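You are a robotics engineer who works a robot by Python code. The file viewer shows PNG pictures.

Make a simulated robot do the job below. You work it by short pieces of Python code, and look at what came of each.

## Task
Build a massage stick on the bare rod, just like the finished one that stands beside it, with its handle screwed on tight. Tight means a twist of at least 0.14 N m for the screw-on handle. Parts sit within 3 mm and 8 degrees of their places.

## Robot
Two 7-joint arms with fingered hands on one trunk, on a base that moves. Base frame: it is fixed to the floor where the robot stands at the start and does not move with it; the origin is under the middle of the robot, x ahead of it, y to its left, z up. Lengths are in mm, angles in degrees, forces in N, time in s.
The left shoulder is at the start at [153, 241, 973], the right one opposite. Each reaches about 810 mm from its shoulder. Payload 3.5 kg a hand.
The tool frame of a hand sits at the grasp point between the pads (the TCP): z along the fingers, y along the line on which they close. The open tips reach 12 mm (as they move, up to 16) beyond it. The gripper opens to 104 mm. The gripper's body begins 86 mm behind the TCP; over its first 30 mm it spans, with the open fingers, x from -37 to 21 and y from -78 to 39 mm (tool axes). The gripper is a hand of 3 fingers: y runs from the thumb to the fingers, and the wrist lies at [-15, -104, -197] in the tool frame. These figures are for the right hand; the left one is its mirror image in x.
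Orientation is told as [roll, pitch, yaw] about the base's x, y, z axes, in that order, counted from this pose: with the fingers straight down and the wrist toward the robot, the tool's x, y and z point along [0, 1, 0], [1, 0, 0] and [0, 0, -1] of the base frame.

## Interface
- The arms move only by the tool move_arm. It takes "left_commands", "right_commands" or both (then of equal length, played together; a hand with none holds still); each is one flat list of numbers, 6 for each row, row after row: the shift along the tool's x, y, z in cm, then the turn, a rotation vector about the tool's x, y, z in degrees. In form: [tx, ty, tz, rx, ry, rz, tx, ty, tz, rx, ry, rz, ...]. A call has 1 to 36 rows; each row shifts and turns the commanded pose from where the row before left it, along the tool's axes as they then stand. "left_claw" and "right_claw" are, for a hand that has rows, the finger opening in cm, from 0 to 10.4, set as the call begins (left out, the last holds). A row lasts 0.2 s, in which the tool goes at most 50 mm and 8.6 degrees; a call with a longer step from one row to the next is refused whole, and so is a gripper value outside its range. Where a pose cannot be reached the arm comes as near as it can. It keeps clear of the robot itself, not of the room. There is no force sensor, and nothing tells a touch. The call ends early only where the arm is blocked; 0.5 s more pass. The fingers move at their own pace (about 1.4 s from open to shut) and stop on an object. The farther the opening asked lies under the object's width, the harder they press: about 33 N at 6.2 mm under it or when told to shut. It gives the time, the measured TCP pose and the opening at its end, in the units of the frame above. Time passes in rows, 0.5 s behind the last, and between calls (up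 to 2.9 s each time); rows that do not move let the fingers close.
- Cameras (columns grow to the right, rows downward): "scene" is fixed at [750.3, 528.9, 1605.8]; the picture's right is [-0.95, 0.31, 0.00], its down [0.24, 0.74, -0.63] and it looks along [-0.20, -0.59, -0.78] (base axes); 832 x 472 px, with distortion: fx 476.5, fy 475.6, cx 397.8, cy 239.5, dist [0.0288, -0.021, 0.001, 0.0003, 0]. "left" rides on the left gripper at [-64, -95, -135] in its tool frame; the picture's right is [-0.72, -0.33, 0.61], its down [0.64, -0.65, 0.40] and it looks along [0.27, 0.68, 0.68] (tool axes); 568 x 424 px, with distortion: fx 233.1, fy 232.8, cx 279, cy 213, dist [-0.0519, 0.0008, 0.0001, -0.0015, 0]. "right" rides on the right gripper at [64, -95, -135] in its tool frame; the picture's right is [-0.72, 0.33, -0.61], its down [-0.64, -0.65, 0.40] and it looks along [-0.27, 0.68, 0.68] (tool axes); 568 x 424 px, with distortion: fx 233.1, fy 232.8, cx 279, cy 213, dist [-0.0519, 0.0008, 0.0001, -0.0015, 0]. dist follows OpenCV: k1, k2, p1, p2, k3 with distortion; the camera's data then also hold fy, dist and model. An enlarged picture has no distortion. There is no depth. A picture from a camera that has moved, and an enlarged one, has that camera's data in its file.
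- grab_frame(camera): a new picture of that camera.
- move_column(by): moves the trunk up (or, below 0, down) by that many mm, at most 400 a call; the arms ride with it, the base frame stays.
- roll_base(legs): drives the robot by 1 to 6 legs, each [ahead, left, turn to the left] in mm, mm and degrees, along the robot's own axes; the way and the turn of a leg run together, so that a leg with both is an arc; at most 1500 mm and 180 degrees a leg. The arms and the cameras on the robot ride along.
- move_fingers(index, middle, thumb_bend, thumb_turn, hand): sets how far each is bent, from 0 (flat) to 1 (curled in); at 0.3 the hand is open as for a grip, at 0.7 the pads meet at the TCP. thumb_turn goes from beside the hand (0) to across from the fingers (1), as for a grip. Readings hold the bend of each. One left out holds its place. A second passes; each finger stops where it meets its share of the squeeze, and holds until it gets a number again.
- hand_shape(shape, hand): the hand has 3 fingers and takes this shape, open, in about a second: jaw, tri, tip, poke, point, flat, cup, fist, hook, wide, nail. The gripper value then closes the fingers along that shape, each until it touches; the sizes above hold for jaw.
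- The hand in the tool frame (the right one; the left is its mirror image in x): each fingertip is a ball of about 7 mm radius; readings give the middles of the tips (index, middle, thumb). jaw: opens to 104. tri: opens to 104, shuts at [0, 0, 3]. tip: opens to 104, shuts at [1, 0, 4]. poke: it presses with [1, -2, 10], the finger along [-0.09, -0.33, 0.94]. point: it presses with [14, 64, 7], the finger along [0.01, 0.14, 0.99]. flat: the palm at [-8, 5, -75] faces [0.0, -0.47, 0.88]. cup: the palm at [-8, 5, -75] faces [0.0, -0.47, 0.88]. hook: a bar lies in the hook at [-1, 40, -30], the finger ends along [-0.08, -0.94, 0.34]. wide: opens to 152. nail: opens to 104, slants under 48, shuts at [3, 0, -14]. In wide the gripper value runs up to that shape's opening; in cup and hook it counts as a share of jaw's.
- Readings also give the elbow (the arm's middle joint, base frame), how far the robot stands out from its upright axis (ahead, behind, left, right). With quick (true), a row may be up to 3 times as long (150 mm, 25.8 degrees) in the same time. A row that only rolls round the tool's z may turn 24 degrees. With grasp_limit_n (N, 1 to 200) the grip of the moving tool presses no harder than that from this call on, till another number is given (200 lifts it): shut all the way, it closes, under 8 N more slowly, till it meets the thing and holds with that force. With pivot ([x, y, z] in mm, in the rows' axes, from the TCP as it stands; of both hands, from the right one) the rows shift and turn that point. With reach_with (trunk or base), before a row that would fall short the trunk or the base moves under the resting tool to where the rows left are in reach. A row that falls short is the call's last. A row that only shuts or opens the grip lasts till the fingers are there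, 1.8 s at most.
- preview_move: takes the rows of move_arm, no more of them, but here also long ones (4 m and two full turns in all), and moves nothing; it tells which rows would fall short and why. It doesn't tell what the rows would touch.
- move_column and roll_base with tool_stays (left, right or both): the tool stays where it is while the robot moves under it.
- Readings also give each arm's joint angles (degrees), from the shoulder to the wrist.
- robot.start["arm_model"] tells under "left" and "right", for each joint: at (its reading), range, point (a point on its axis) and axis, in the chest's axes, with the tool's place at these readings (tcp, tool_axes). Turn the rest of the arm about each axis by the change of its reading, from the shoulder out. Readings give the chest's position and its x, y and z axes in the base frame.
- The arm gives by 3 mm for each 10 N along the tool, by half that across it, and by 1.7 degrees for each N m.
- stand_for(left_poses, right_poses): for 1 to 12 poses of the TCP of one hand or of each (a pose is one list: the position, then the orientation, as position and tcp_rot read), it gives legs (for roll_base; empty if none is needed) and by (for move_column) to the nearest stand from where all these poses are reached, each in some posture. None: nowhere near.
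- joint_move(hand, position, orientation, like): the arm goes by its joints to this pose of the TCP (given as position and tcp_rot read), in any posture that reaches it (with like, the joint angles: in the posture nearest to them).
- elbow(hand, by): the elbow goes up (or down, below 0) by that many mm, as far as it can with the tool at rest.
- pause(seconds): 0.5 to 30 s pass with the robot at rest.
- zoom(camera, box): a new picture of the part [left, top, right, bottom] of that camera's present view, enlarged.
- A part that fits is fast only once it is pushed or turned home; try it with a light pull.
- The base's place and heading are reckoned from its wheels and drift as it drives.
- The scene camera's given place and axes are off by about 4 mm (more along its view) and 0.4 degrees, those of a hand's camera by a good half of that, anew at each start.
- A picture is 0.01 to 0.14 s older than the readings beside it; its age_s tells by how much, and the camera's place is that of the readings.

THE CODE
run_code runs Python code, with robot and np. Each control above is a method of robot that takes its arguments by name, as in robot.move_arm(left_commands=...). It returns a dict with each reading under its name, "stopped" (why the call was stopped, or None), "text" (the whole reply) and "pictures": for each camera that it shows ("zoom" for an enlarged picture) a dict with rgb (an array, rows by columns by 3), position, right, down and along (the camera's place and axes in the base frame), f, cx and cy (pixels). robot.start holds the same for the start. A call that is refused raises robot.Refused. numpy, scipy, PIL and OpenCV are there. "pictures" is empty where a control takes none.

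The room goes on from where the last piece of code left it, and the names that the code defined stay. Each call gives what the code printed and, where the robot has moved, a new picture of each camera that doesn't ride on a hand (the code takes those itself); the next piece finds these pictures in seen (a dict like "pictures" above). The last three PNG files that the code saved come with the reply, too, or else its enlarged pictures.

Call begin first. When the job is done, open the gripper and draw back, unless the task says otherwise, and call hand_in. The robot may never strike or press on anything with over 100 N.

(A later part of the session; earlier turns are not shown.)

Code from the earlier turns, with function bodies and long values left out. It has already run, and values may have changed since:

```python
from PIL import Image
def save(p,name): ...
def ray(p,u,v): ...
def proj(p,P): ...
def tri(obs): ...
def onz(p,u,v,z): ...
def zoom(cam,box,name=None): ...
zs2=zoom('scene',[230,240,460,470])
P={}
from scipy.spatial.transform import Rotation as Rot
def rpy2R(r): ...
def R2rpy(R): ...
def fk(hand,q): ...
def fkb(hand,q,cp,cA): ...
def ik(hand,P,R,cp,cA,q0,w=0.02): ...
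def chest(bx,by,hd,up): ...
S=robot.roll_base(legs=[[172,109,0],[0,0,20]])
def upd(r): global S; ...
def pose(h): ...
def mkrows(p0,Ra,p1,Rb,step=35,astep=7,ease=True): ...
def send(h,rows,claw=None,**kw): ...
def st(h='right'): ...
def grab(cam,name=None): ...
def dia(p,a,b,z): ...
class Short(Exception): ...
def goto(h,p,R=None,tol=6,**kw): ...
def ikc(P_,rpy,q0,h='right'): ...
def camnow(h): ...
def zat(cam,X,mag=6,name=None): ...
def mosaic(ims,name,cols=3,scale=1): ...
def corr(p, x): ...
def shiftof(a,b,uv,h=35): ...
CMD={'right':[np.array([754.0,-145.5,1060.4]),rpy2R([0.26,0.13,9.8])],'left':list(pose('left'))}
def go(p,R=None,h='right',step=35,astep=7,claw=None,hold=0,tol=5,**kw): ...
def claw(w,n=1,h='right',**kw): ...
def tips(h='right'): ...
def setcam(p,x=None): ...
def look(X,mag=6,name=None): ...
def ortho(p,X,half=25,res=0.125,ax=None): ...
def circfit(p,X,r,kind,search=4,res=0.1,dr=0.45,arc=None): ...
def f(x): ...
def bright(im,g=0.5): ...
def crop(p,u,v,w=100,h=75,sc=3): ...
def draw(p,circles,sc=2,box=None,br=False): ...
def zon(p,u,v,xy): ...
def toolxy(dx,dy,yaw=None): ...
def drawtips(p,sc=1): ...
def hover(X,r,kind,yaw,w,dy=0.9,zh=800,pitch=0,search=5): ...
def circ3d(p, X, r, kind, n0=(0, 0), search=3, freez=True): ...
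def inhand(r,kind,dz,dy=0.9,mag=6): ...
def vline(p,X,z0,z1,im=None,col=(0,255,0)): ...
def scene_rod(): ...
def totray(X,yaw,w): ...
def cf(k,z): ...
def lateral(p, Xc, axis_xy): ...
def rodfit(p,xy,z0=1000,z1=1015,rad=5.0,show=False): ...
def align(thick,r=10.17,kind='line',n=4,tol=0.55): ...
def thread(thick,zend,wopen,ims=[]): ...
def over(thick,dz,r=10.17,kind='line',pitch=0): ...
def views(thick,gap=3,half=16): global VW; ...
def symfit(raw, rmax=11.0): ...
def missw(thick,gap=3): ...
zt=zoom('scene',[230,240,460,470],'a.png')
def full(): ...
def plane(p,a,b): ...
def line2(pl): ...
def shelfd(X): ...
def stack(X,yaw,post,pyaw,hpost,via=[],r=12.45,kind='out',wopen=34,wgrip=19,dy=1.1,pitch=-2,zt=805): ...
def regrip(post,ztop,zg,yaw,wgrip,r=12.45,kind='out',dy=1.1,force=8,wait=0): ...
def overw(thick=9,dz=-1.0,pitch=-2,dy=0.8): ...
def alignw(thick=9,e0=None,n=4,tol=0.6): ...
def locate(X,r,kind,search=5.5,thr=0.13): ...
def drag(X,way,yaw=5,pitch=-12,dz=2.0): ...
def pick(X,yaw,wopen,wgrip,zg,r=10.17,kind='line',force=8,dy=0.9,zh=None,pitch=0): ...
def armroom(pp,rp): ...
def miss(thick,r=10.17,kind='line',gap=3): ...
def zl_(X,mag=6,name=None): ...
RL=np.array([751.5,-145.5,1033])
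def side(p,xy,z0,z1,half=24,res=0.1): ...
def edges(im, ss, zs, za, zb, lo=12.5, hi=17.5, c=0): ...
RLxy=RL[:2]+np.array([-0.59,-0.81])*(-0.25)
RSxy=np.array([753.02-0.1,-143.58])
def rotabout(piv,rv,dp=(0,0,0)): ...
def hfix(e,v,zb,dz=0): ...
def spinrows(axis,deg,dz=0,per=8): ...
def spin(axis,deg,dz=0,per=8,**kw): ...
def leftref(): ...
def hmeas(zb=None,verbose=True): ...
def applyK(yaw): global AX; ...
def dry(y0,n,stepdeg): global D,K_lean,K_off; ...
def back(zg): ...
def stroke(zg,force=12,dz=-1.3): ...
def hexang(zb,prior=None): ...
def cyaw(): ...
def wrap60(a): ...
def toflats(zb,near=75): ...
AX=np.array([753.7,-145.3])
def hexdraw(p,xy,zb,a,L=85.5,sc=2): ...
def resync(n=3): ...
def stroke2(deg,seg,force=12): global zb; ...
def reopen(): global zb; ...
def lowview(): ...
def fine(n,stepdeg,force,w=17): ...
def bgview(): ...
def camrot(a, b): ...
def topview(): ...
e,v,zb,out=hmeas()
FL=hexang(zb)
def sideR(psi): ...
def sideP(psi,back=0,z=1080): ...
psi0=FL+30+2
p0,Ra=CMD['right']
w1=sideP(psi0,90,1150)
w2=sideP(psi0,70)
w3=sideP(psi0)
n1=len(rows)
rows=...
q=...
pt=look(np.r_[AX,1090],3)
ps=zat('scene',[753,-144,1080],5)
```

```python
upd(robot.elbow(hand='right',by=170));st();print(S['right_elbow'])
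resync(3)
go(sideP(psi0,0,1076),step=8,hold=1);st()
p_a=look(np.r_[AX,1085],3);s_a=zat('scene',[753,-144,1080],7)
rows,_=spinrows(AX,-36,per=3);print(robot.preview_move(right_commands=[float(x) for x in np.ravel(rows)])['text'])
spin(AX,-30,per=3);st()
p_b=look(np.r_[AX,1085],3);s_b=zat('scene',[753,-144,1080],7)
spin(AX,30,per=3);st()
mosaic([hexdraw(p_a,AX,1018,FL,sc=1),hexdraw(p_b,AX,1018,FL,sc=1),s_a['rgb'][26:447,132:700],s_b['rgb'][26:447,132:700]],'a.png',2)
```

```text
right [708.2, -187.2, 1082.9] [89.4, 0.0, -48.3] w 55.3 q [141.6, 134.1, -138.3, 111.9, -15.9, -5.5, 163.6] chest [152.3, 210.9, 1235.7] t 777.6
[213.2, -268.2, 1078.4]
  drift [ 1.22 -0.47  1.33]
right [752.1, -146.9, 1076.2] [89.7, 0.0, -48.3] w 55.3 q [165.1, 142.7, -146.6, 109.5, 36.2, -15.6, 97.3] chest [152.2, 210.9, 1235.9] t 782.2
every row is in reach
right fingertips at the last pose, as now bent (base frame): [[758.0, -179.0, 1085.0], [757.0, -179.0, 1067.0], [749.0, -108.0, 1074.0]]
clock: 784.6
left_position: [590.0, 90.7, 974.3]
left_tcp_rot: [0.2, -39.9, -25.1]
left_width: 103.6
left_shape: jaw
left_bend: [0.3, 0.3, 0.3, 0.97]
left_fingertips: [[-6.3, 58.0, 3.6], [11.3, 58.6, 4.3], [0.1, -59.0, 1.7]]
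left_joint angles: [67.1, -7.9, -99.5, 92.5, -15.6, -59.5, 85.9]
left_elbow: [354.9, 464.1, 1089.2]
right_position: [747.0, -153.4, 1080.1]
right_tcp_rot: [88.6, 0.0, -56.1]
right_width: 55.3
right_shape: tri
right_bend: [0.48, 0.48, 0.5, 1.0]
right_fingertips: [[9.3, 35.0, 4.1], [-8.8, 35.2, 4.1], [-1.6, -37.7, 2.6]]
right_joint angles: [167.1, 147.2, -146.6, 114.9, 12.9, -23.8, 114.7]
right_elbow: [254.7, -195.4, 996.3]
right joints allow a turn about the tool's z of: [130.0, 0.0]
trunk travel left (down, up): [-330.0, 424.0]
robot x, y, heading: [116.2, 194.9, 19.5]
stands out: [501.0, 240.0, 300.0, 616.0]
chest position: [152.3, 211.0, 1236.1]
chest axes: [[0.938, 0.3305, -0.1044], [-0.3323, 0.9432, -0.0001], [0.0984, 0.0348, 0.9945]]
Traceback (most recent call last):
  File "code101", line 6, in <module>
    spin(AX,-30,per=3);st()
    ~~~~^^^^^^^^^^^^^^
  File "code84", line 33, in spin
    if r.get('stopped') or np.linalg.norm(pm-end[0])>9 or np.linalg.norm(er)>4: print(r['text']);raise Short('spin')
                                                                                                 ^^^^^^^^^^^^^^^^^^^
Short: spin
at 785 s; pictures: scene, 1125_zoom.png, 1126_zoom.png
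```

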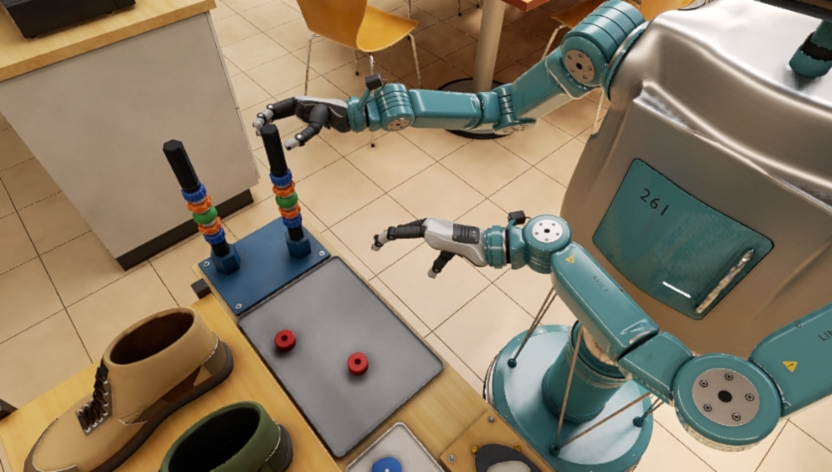

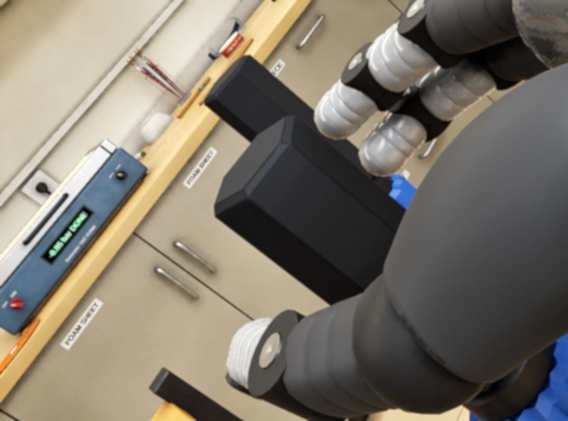

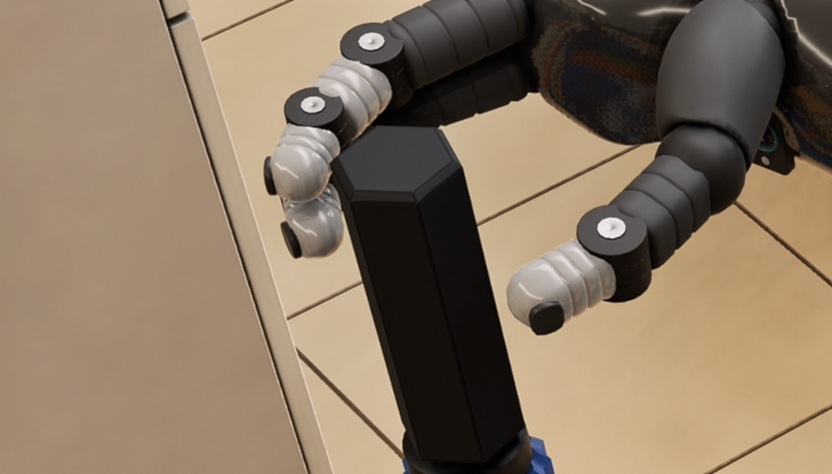

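```python
CMD['right']=list(pose('right'))
go(sideP(psi0,25,1080),sideR(psi0),step=5,astep=2,hold=1,tol=10);st()
go(sideP(psi0,110,1110),step=15,hold=1,tol=10);st()
go([580,-340,1200],sideR(psi0),step=20,hold=1,tol=10);st()
for q0 in ([0,45,30,110,-60,-40,-130],[0,45,30,110,120,40,50],[20,50,0,110,150,60,20],[30,60,-30,110,-30,-40,-150]):
    print('from',q0);q=np.array(q0,float)
    for pp,ps_ in (([580,-340,1200],psi0),(sideP(psi0,70),psi0),(sideP(psi0),psi0),(sideP(psi0-18),psi0-18),(sideP(psi0-36),psi0-36)):
        q,e=ikc(pp,sideR(ps_),q);print('  ',q.round(),round(e,1),fkb('right',q,np.array(S['chest position']),S['chest axes'])[2][3].round())
```

```text
right [733.3, -165.3, 1081.2] [90.5, 0.3, -48.2] w 55.3 q [154.4, 137.2, -143.9, 110.7, 19.2, -9.5, 122.5] chest [152.2, 210.7, 1235.4] t 785.8
right [669.0, -222.5, 1112.0] [90.4, 0.3, -48.3] w 55.3 q [129.5, 137.0, -125.7, 114.9, 27.9, -0.2, 126.2] chest [152.2, 210.8, 1235.4] t 787.5
right [579.8, -341.7, 1200.3] [90.4, 0.3, -48.2] w 55.3 q [89.3, 140.7, -100.1, 103.2, 33.0, 27.9, 146.1] chest [152.9, 211.3, 1236.9] t 789.8
from [0, 45, 30, 110, -60, -40, -130]
   [ -49.   34.   85.  104.  -56.   36. -144.] 0.0 [ 136. -254. 1099.]
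   [ -17.   26.   50.  112. -106.   26. -125.] 0.0 [ 223. -178.  985.]
   [  -2.   22.   42.  110. -124.   31. -118.] 0.0 [ 281. -138.  962.]
   [  13.   -1.   47.  119. -157.   37. -115.] 0.0 [311.  -6. 938.]
   [  32.  -21.   59.  118. -162.   28. -139.] 13.3 [355. 118. 980.]
from [0, 45, 30, 110, 120, 40, 50]
   [-49.  34.  85. 104. 124. -36.  36.] 0.0 [ 136. -254. 1099.]
   [-17.  26.  50. 112.  74. -26.  55.] 0.0 [ 223. -178.  985.]
   [ -2.  22.  42. 110.  56. -31.  62.] 0.0 [ 281. -138.  962.]
   [ 13.  -1.  47. 119.  23. -37.  65.] 0.0 [311.  -6. 938.]
   [ 29. -21.  53. 120.  -3. -27.  62.] 0.0 [345. 114. 974.]
from [20, 50, 0, 110, 150, 60, 20]
   [-61.  35.  83. 104. 142. -29.  23.] 0.0 [ 119. -264. 1140.]
   [-42.  45.  43. 112. 134.   5.  14.] 0.0 [ 204. -268. 1086.]
   [-32.  57.  28. 110. 138.  17.  13.] 0.0 [ 267. -278. 1097.]
   [-24.  57.  16. 119. 146.  48.   0.] 0.0 [ 285. -269. 1082.]
   [ -4.  47.   3. 120. 142.  71. -12.] 0.0 [ 316. -220. 1027.]
from [30, 60, -30, 110, -30, -40, -150]
   [ -57.   35.   84.  104.  -45.   31. -151.] 0.0 [ 124. -261. 1125.]
   [ -42.   46.   43.  112.  -51.   -6. -160.] 0.0 [ 204. -270. 1089.]
   [ -34.   58.   28.  110.  -45.  -19. -162.] 0.0 [ 270. -282. 1106.]
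   [ -28.   65.   15.  119.  -35.  -53. -170.] 0.0 [ 300. -284. 1117.]
   [   3.   71.  -21.  120.  -29.  -86. -170.] 0.0 [ 366. -268. 1127.]
at 790 s; pictures: scene
```

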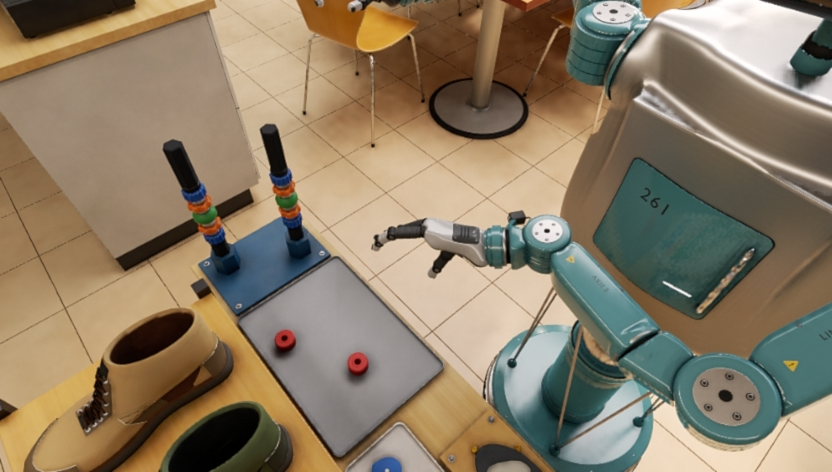

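```python
rp=[float(x) for x in R2rpy(sideR(psi0))];print(rp)
try:
    upd(robot.joint_move(hand='right',position=[580,-340,1170],orientation=rp,like=[-50,34,80,104,130,-30,30]));st();print(S['right_elbow'])
    CMD['right']=[np.array([580,-340,1170.]),sideR(psi0)]
except robot.Refused as ex: print(ex)
```

```text
[90.0, 0.0, -48.39999999999999]
right [579.1, -339.4, 1169.9] [89.8, 0.2, -48.5] w 55.3 q [-66.0, 35.3, 77.8, 103.0, 161.3, -25.5, 4.6] chest [152.0, 210.9, 1233.9] t 797.3
[111.5, -269.8, 1154.8]
at 797 s; pictures: scene
```

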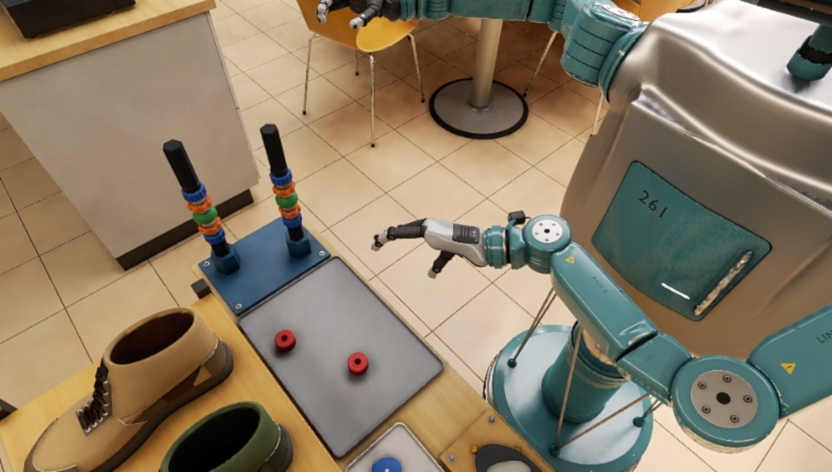

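```python
go(sideP(psi0,110,1110),step=20,hold=1);st()
go(sideP(psi0,50,1076),step=15,hold=1);st();print(S['right_elbow'])
A2_=CMD['right'][0][:2].copy()
for i in range(3): spin(A2_,-12,per=3);st()
print(S['right_elbow'])
spin(A2_,36,per=4);st()
```

```text
right [667.3, -221.1, 1109.7] [89.8, 0.1, -48.5] w 55.3 q [-51.7, 43.2, 54.2, 115.4, 132.0, 1.1, 22.1] chest [152.4, 211.3, 1234.7] t 799.5
right [714.6, -181.1, 1077.8] [89.8, 0.1, -48.5] w 55.3 q [-40.6, 50.1, 38.5, 111.2, 129.2, 10.1, 21.2] chest [152.7, 211.4, 1234.7] t 800.9
[223.0, -279.0, 1093.9]
right [713.6, -179.5, 1075.6] [89.7, 0.1, -60.4] w 55.3 q [-45.0, 55.7, 33.3, 118.8, 138.5, 35.1, 14.7] chest [152.6, 211.4, 1234.7] t 802.2
right [713.9, -180.8, 1075.6] [90.0, -0.1, -72.2] w 55.3 q [-38.5, 59.0, 23.6, 123.4, 143.0, 56.5, 8.9] chest [152.6, 211.4, 1234.8] t 803.3
right [714.2, -181.1, 1075.5] [90.0, -0.1, -84.7] w 55.3 q [-23.2, 60.0, 9.0, 124.6, 144.7, 76.4, 3.0] chest [153.3, 210.6, 1235.8] t 804.5
[294.0, -271.5, 1092.2]
right [712.8, -180.9, 1074.6] [89.9, 0.1, -48.2] w 55.3 q [-41.1, 50.2, 38.1, 110.9, 123.9, 10.3, 26.4] chest [151.8, 211.2, 1238.0] t 806.8
at 807 s; pictures: scene
```

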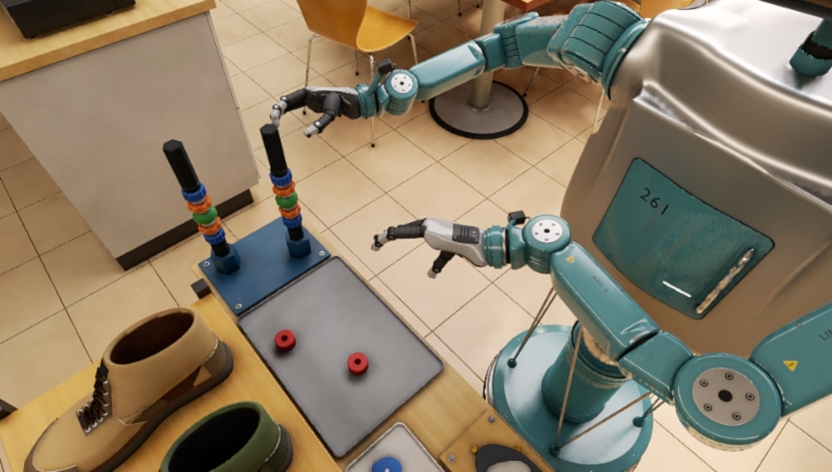

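```python
resync(2)
go(sideP(psi0,0,1076),step=8,hold=1);st()
claw(36,1)
p_a=look(np.r_[AX,1085],3);s_a=zat('scene',[753,-144,1080],7)
ph_=hexdraw(p_a,AX,1019,FL,sc=1)
print(hexang(zb));e,v,zb,out=hmeas()
claw(16,3,grasp_limit_n=18);tips();st()
p_b=look(np.r_[AX,1085],3);s_b=zat('scene',[753,-144,1080],7)
print(hexang(zb));e,v,_,out=hmeas()
mosaic([ph_,bright(p_b,.7),bright(s_a['rgb'][26:447,132:700],.8),bright(s_b['rgb'][26:447,132:700],.8)],'a.png',2)
```

```text
drift [ 0.01  0.47 -1.4 ]
right [751.2, -147.7, 1075.9] [90.0, 0.1, -48.5] w 55.3 q [-37.5, 61.8, 28.9, 110.0, 130.5, 21.8, 25.8] chest [153.9, 210.3, 1231.9] t 810.0
9.0
bottom z 1021.0 off [ 0.   -0.12] lean deg [ 0.   -0.29] [(30.8, 7), (29.4, 7)] ref -0.5 1006.3
tri 26.6 [[8.1, 20.2, 3.1], [-8.0, 20.3, 2.9], [-0.4, -17.8, 1.8]] [0.61, 0.61, 0.6, 1.0]
right [751.2, -147.5, 1075.7] [90.0, -0.1, -48.3] w 26.6 q [-37.5, 61.8, 29.0, 110.0, 130.5, 21.8, 25.8] chest [154.1, 210.4, 1231.8] t 812.5
8.6
bottom z 1021.1 off [-1.07  0.63] lean deg [-0.25 -0.29] [(31.0, 7), (29.6, 7)] ref 0.15 1006.4
at 813 s; pictures: scene, a.png
```

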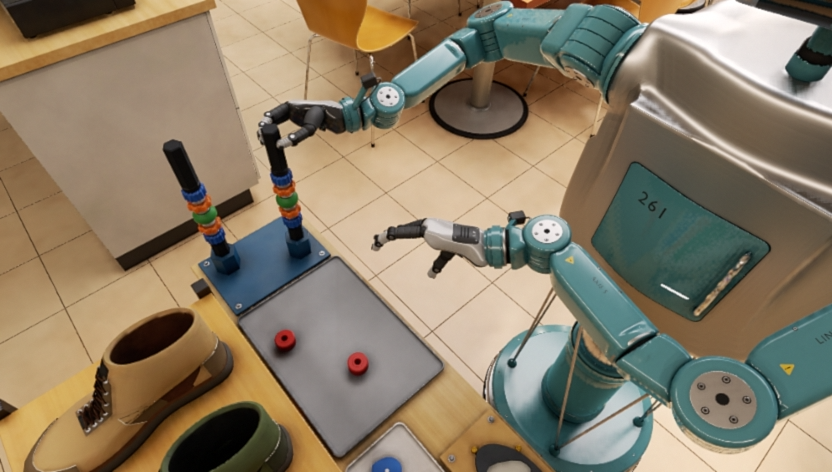

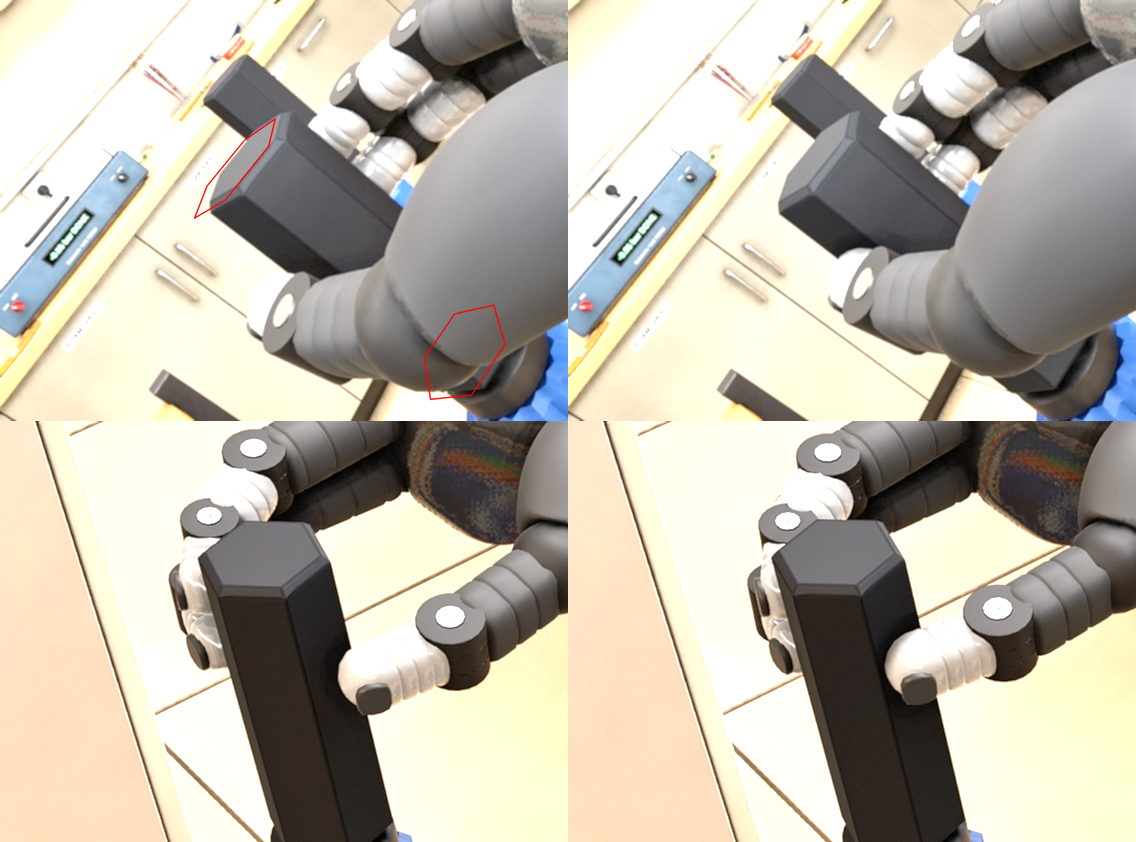

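```python
ap=hexang(zb);lag=0;tot=0;SV=[]
for i in range(8):
    spin(AX,-4,per=2);upd(robot.pause(seconds=0.5));tot+=4
    a=hexang(zb);lag+=wrap60(a-ap+4);ap=a
    e,v,_,out=hmeas(zb=zb,verbose=False)
    print('hand',tot,'arm lag',round(S['right_tcp_rot'][2]-cyaw(),1),'flats',a,'lag',round(lag,1),'off',e,'w',S['right_width'],S['right_fingertips'],S['right_position'])
    SV.append(bright(zat('scene',[753,-144,1080],7)['rgb'][26:447,132:700],.8))
    if lag>15 or np.linalg.norm(e)>3.5: break
mosaic([SV[0],SV[len(SV)//2],SV[-1]],'a.png',3)
```

```text
hand 4 arm lag 0.2 flats 8.6 lag 4.0 off [-0.8   0.37] w 26.4 [[8.1, 20.2, 3.1], [-8.0, 20.3, 2.9], [-0.4, -17.8, 1.8]] [751.2, -147.5, 1075.6]
hand 8 arm lag 0.3 flats 8.0 lag 7.4 off [-0.37  0.13] w 26.4 [[9.1, 20.1, 4.4], [-8.0, 19.9, 4.6], [1.2, -17.6, 2.0]] [750.9, -146.5, 1076.3]
hand 12 arm lag 0.5 flats 7.8 lag 11.2 off [-0.33  0.03] w 26.2 [[8.8, 20.1, 4.0], [-7.9, 22.0, 4.3], [0.5, -18.0, 1.5]] [750.4, -146.3, 1076.2]
hand 16 arm lag 0.7 flats 7.8 lag 15.2 off [ 0.05 -0.09] w 26.3 [[8.8, 20.1, 4.0], [-8.8, 21.1, 3.9], [0.5, -18.0, 1.5]] [750.6, -146.2, 1076.2]
at 818 s; pictures: scene, a.png
```

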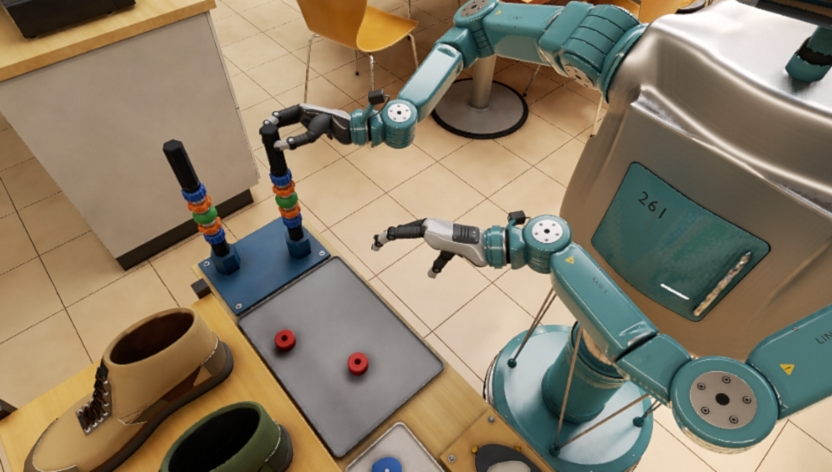

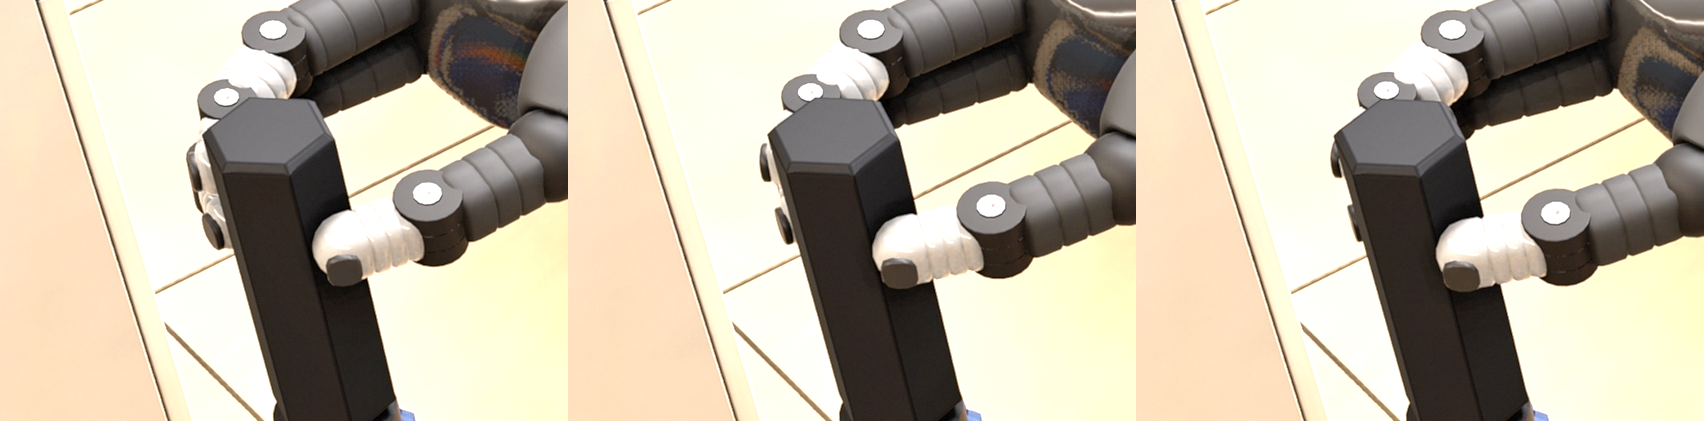

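```python
for i in range(2):
    spin(AX,-3,per=1.5);upd(robot.pause(seconds=0.7));tot+=3
    a=hexang(zb);e,v,_,out=hmeas(zb=zb,verbose=False)
    print('hand',tot,'arm lag',round(S['right_tcp_rot'][2]-cyaw(),1),'flats',a,'off',e,'w',S['right_width'],S['right_fingertips'],S['right_position'])
A1=bgview();B1=topview();y1=S['right_tcp_rot'];sv=zat('scene',[753,-144,1080],7)
claw(56,3)
A2=bgview();B2=topview();print(y1,S['right_tcp_rot'],cyaw(),hexang(zb))
print(camrot(A1,A2),camrot(B1,B2))
e,v,zb,out=hmeas()
mosaic([A1,B1,sv['rgb'][26:447,132:700]],'a.png',3)
```

```text
hand 19 arm lag 0.6 flats 7.6 off [-0.05 -0.16] w 26.5 [[8.8, 20.1, 4.0], [-8.8, 21.1, 3.9], [0.5, -18.0, 1.5]] [750.6, -145.6, 1074.8]
hand 22 arm lag 0.9 flats 7.4 off [-0.15  0.02] w 26.5 [[8.8, 20.1, 4.0], [-8.8, 21.1, 3.9], [0.5, -18.0, 1.5]] [750.7, -145.1, 1074.8]
[90.0, 0.1, -69.5] [90.1, 0.0, -70.4] -70.39999999999999 8.0
(array([ 0.03,  0.02, -0.83]), 270, np.float64(0.06246012147907322)) (array([ 0.05,  0.  , -0.84]), 299, np.float64(0.0520457230500978))
bottom z 1021.0 off [-0.03 -0.12] lean deg [ 0.22 -0.25] [(30.7, 7), (29.2, 4)] ref -0.35 1006.4
at 822 s; pictures: scene, a.png
```

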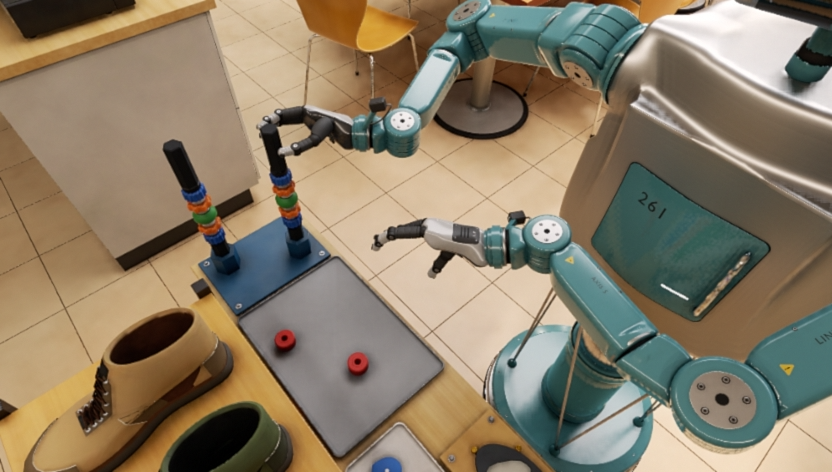

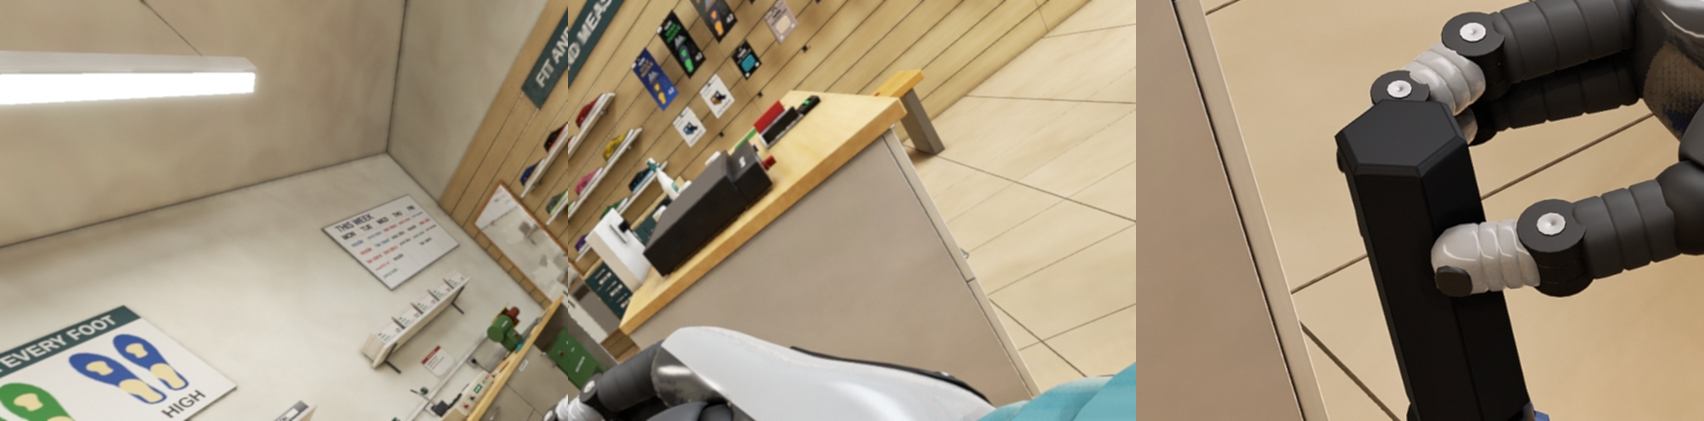

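```python
t,R=CMD['right']
go(t-R[:,2]*45,step=10);go(t-R[:,2]*110+[0,-60,20],sideR(35),step=15,astep=4,hold=1);st()
pm=zl_([900,-151,965],2.6);pl=zl_(RL+[0,0,-70],2.0)
i1=side(pm,[901,-150],840,1115,32,0.25)[0];i2=side(pl,RLxy,840,1115,32,0.25)[0]
sm=zat('scene',[830,-148,975],2.6,'b.png')
i3=side(sm,[902,-149],840,1125,32,0.25)[0];i4=side(sm,RSxy,840,1125,32,0.25)[0]
M=np.hstack([i1,i2,i3[40:],i4[40:]]);M[::40,::8]=(0,255,0)
Image.fromarray(M).save('a.png')
```

```text
right [646.0, -244.2, 1095.3] [89.8, -0.1, -55.0] w 54.1 q [-54.3, 38.1, 54.9, 118.5, 131.8, 6.0, 20.7] chest [154.7, 211.8, 1230.6] t 825.6
at 826 s; pictures: scene, b.png, a.png
```

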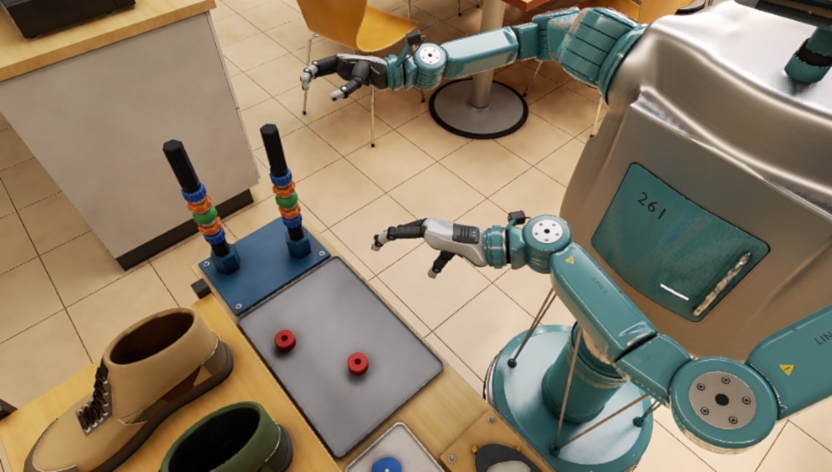

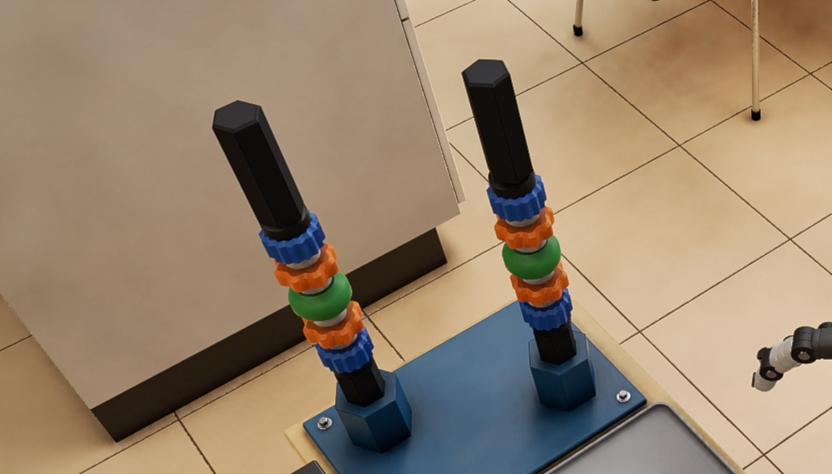

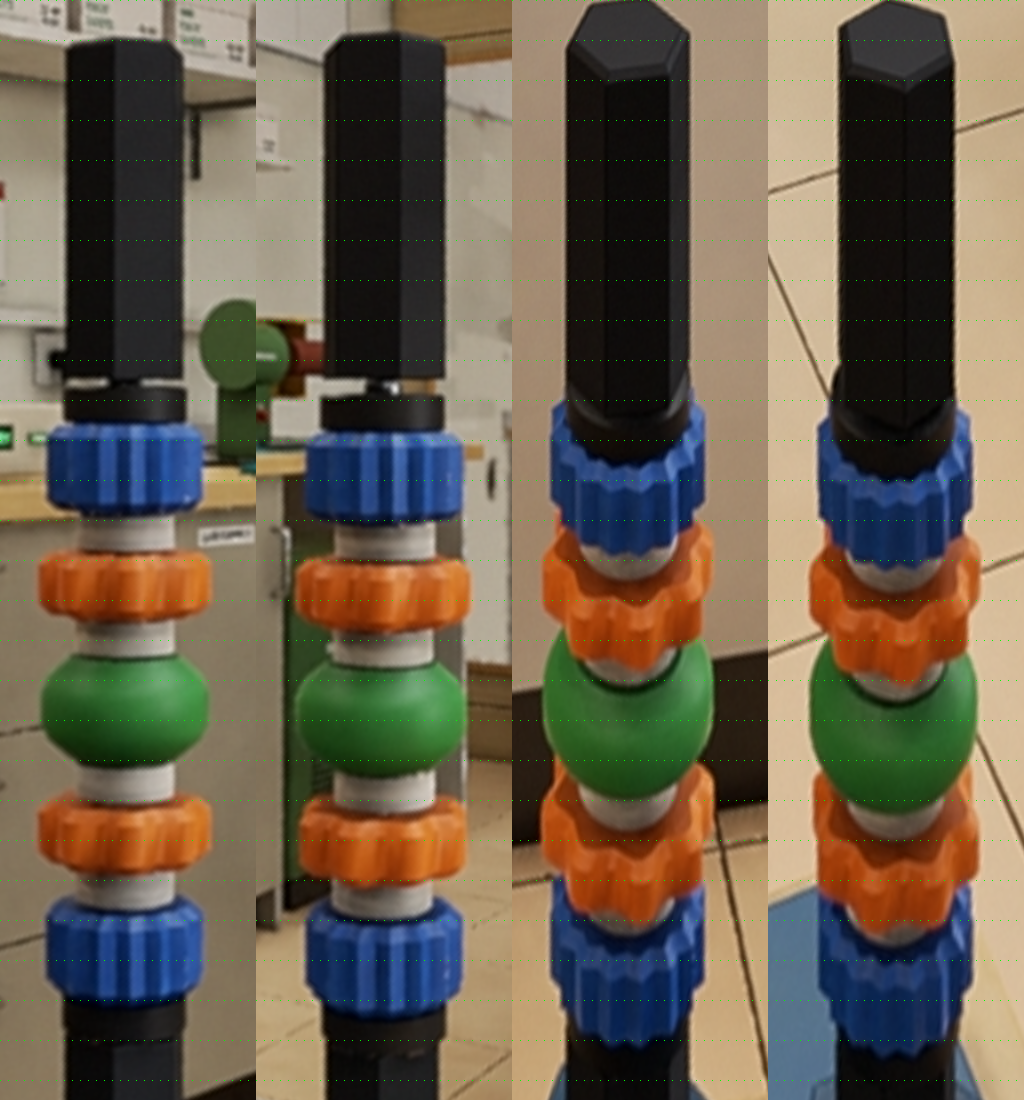

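```python
def pair(z,name,zr=32):
    pm=zl_([900,-151,z],6);pl=zl_([751.5,-145.5,z],6)
    return pm,pl
top_m,top_l=pair(1015,'')
go([560,100,900],[0,-40,-25],h='left',step=20);go([560,100,830],h='left',step=12,hold=2);st('left')
bot_m,bot_l=pair(858,'');print(bot_m['position'])
# model axis from the left and scene views
def axis_from(views,xy,z0,z1):
    N=[];b=[]
    for p_ in views:
        im,ss,zs,n=side(p_,xy,z0-5,z1+5);c,w=edges(im,ss,zs,z0,z1);N.append(n);b.append(c);print('   w',w)
    return np.array(xy)+np.linalg.solve(np.array(N),b)
sm=zat('scene',[902,-149,1060],6);s2_=zat('scene',[753,-144,1060],6)
MA=axis_from([top_m,sm],[901,-150],1035,1050);LA=axis_from([top_l,s2_],RLxy,1035,1050);print(MA,LA)
M=np.vstack([np.hstack([side(top_m,MA,1000,1030)[0],side(top_l,LA,1000,1030)[0]]),np.hstack([side(bot_m,MA,815,885)[0],side(bot_l,LA,815,885)[0]])])
M[::50,::8]=(0,255,0)
Image.fromarray(bright(M,.75)).save('a.png')
```

```text
left [560.7, 99.5, 829.5] [0.1, -40.0, -25.1] w 103.6 q [38.1, -4.9, -91.3, 76.7, -46.8, -41.9, 87.0] chest [153.9, 212.0, 1230.0] t 828.7
[387.8 108.6 872.7]
   w 29.4
   w 31.2
   w 30.6
   w 29.2
[ 905.69 -151.28] [ 752.85 -146.17]
at 829 s; pictures: scene, a.png
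```

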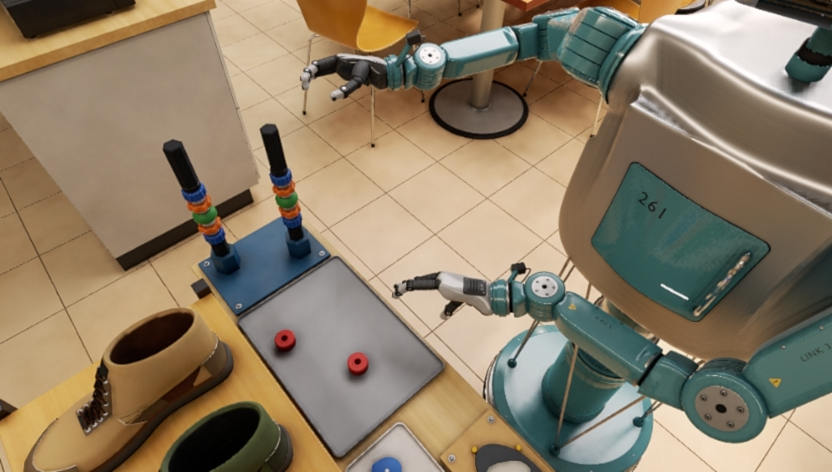

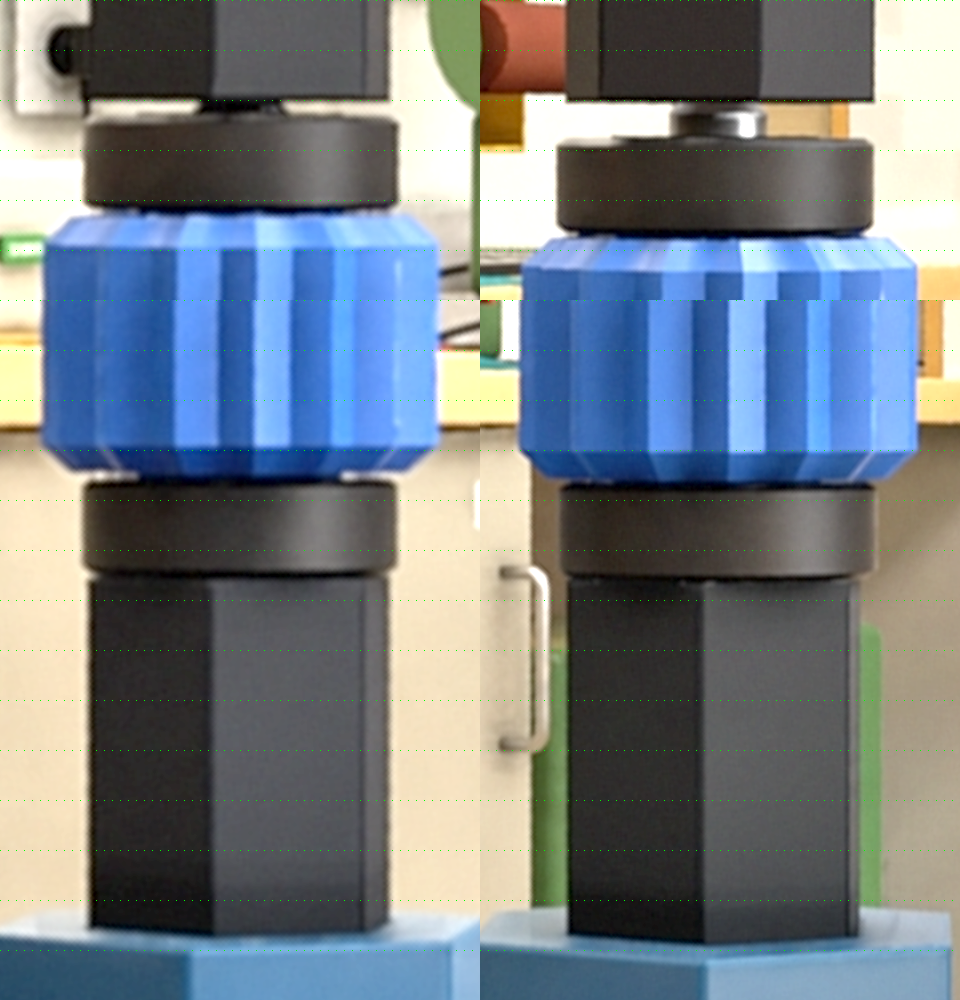

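```python
go([540,130,980],h='left',step=25);go([500,330,1130],[0,-25,0],h='left');go([450,480,1230],[0,-10,15],h='left',tol=15)
go([590,-310,1150],step=20,claw=10.4,hold=4,tol=15)
upd(robot.pause(seconds=3));st();st('left')
zoom('scene',[140,110,470,470],'a.png')
zat('scene',[830,-148,975],2.6,'b.png')
print(onz(zt,290,202,791.9),onz(zt,441,250,791.6))
z=zoom('scene',[230,240,460,470])
for k,zz_ in (('red1',791.9),('red2',791.6)):
    print(k,circfit(z,np.r_[P[k][:2],zz_],5.8,'in',search=6)[0]-circfit(zs2,np.r_[P[k][:2],zz_],5.8,'in',search=6)[0])
```

```text
right [587.4, -312.3, 1148.8] [89.9, 0.0, -55.0] w 96.8 q [-58.1, 29.9, 73.6, 114.9, 130.0, -13.5, 29.2] chest [153.9, 212.3, 1230.0] t 840.0
left [451.7, 479.6, 1229.6] [0.1, -10.0, 14.9] w 103.6 q [105.0, 42.9, -55.2, 133.0, 74.2, -109.4, 75.5] chest [153.9, 212.3, 1230.0] t 840.0
[821.77  66.27 791.9 ] [703.79 154.05 791.6 ]
red1 [0.04 0.03 0.  ]
red2 [0.14 0.02 0.  ]
at 842 s; pictures: scene, a.png, b.png
```

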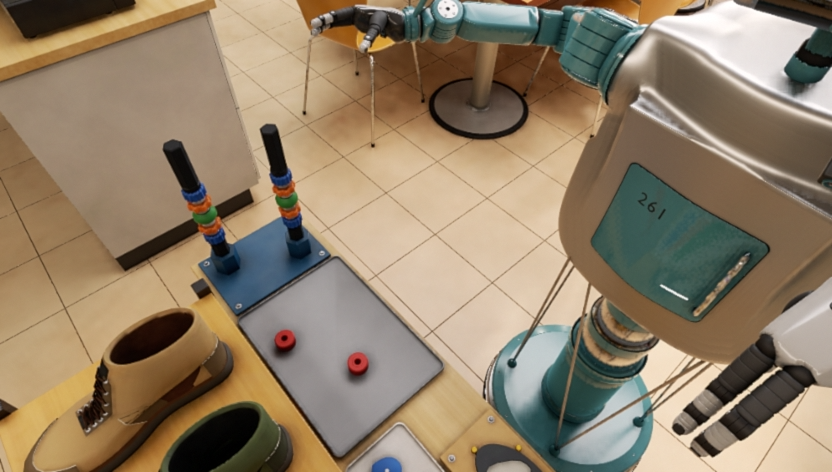

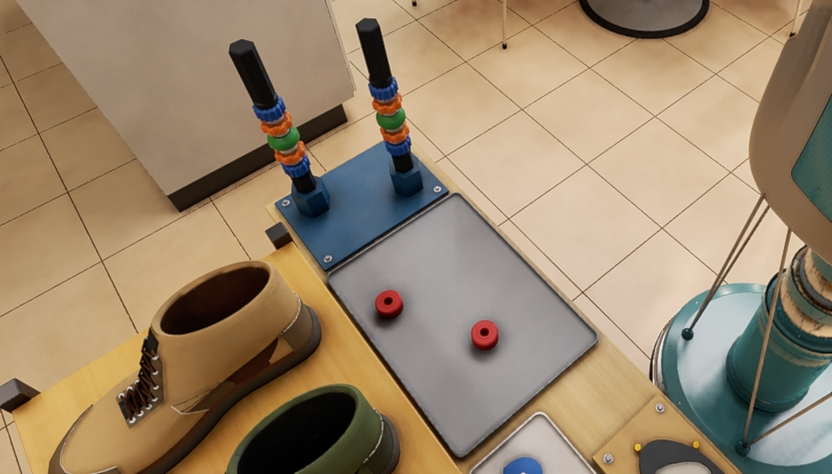

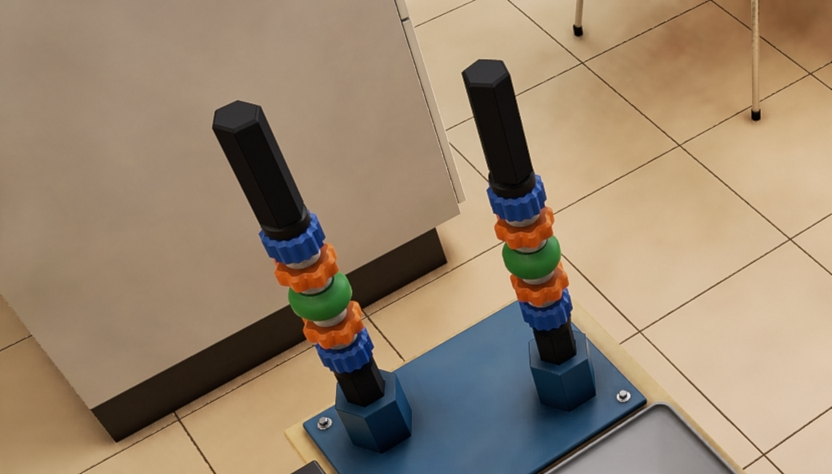

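Request:
hand_in()

```text
Handed in.
```

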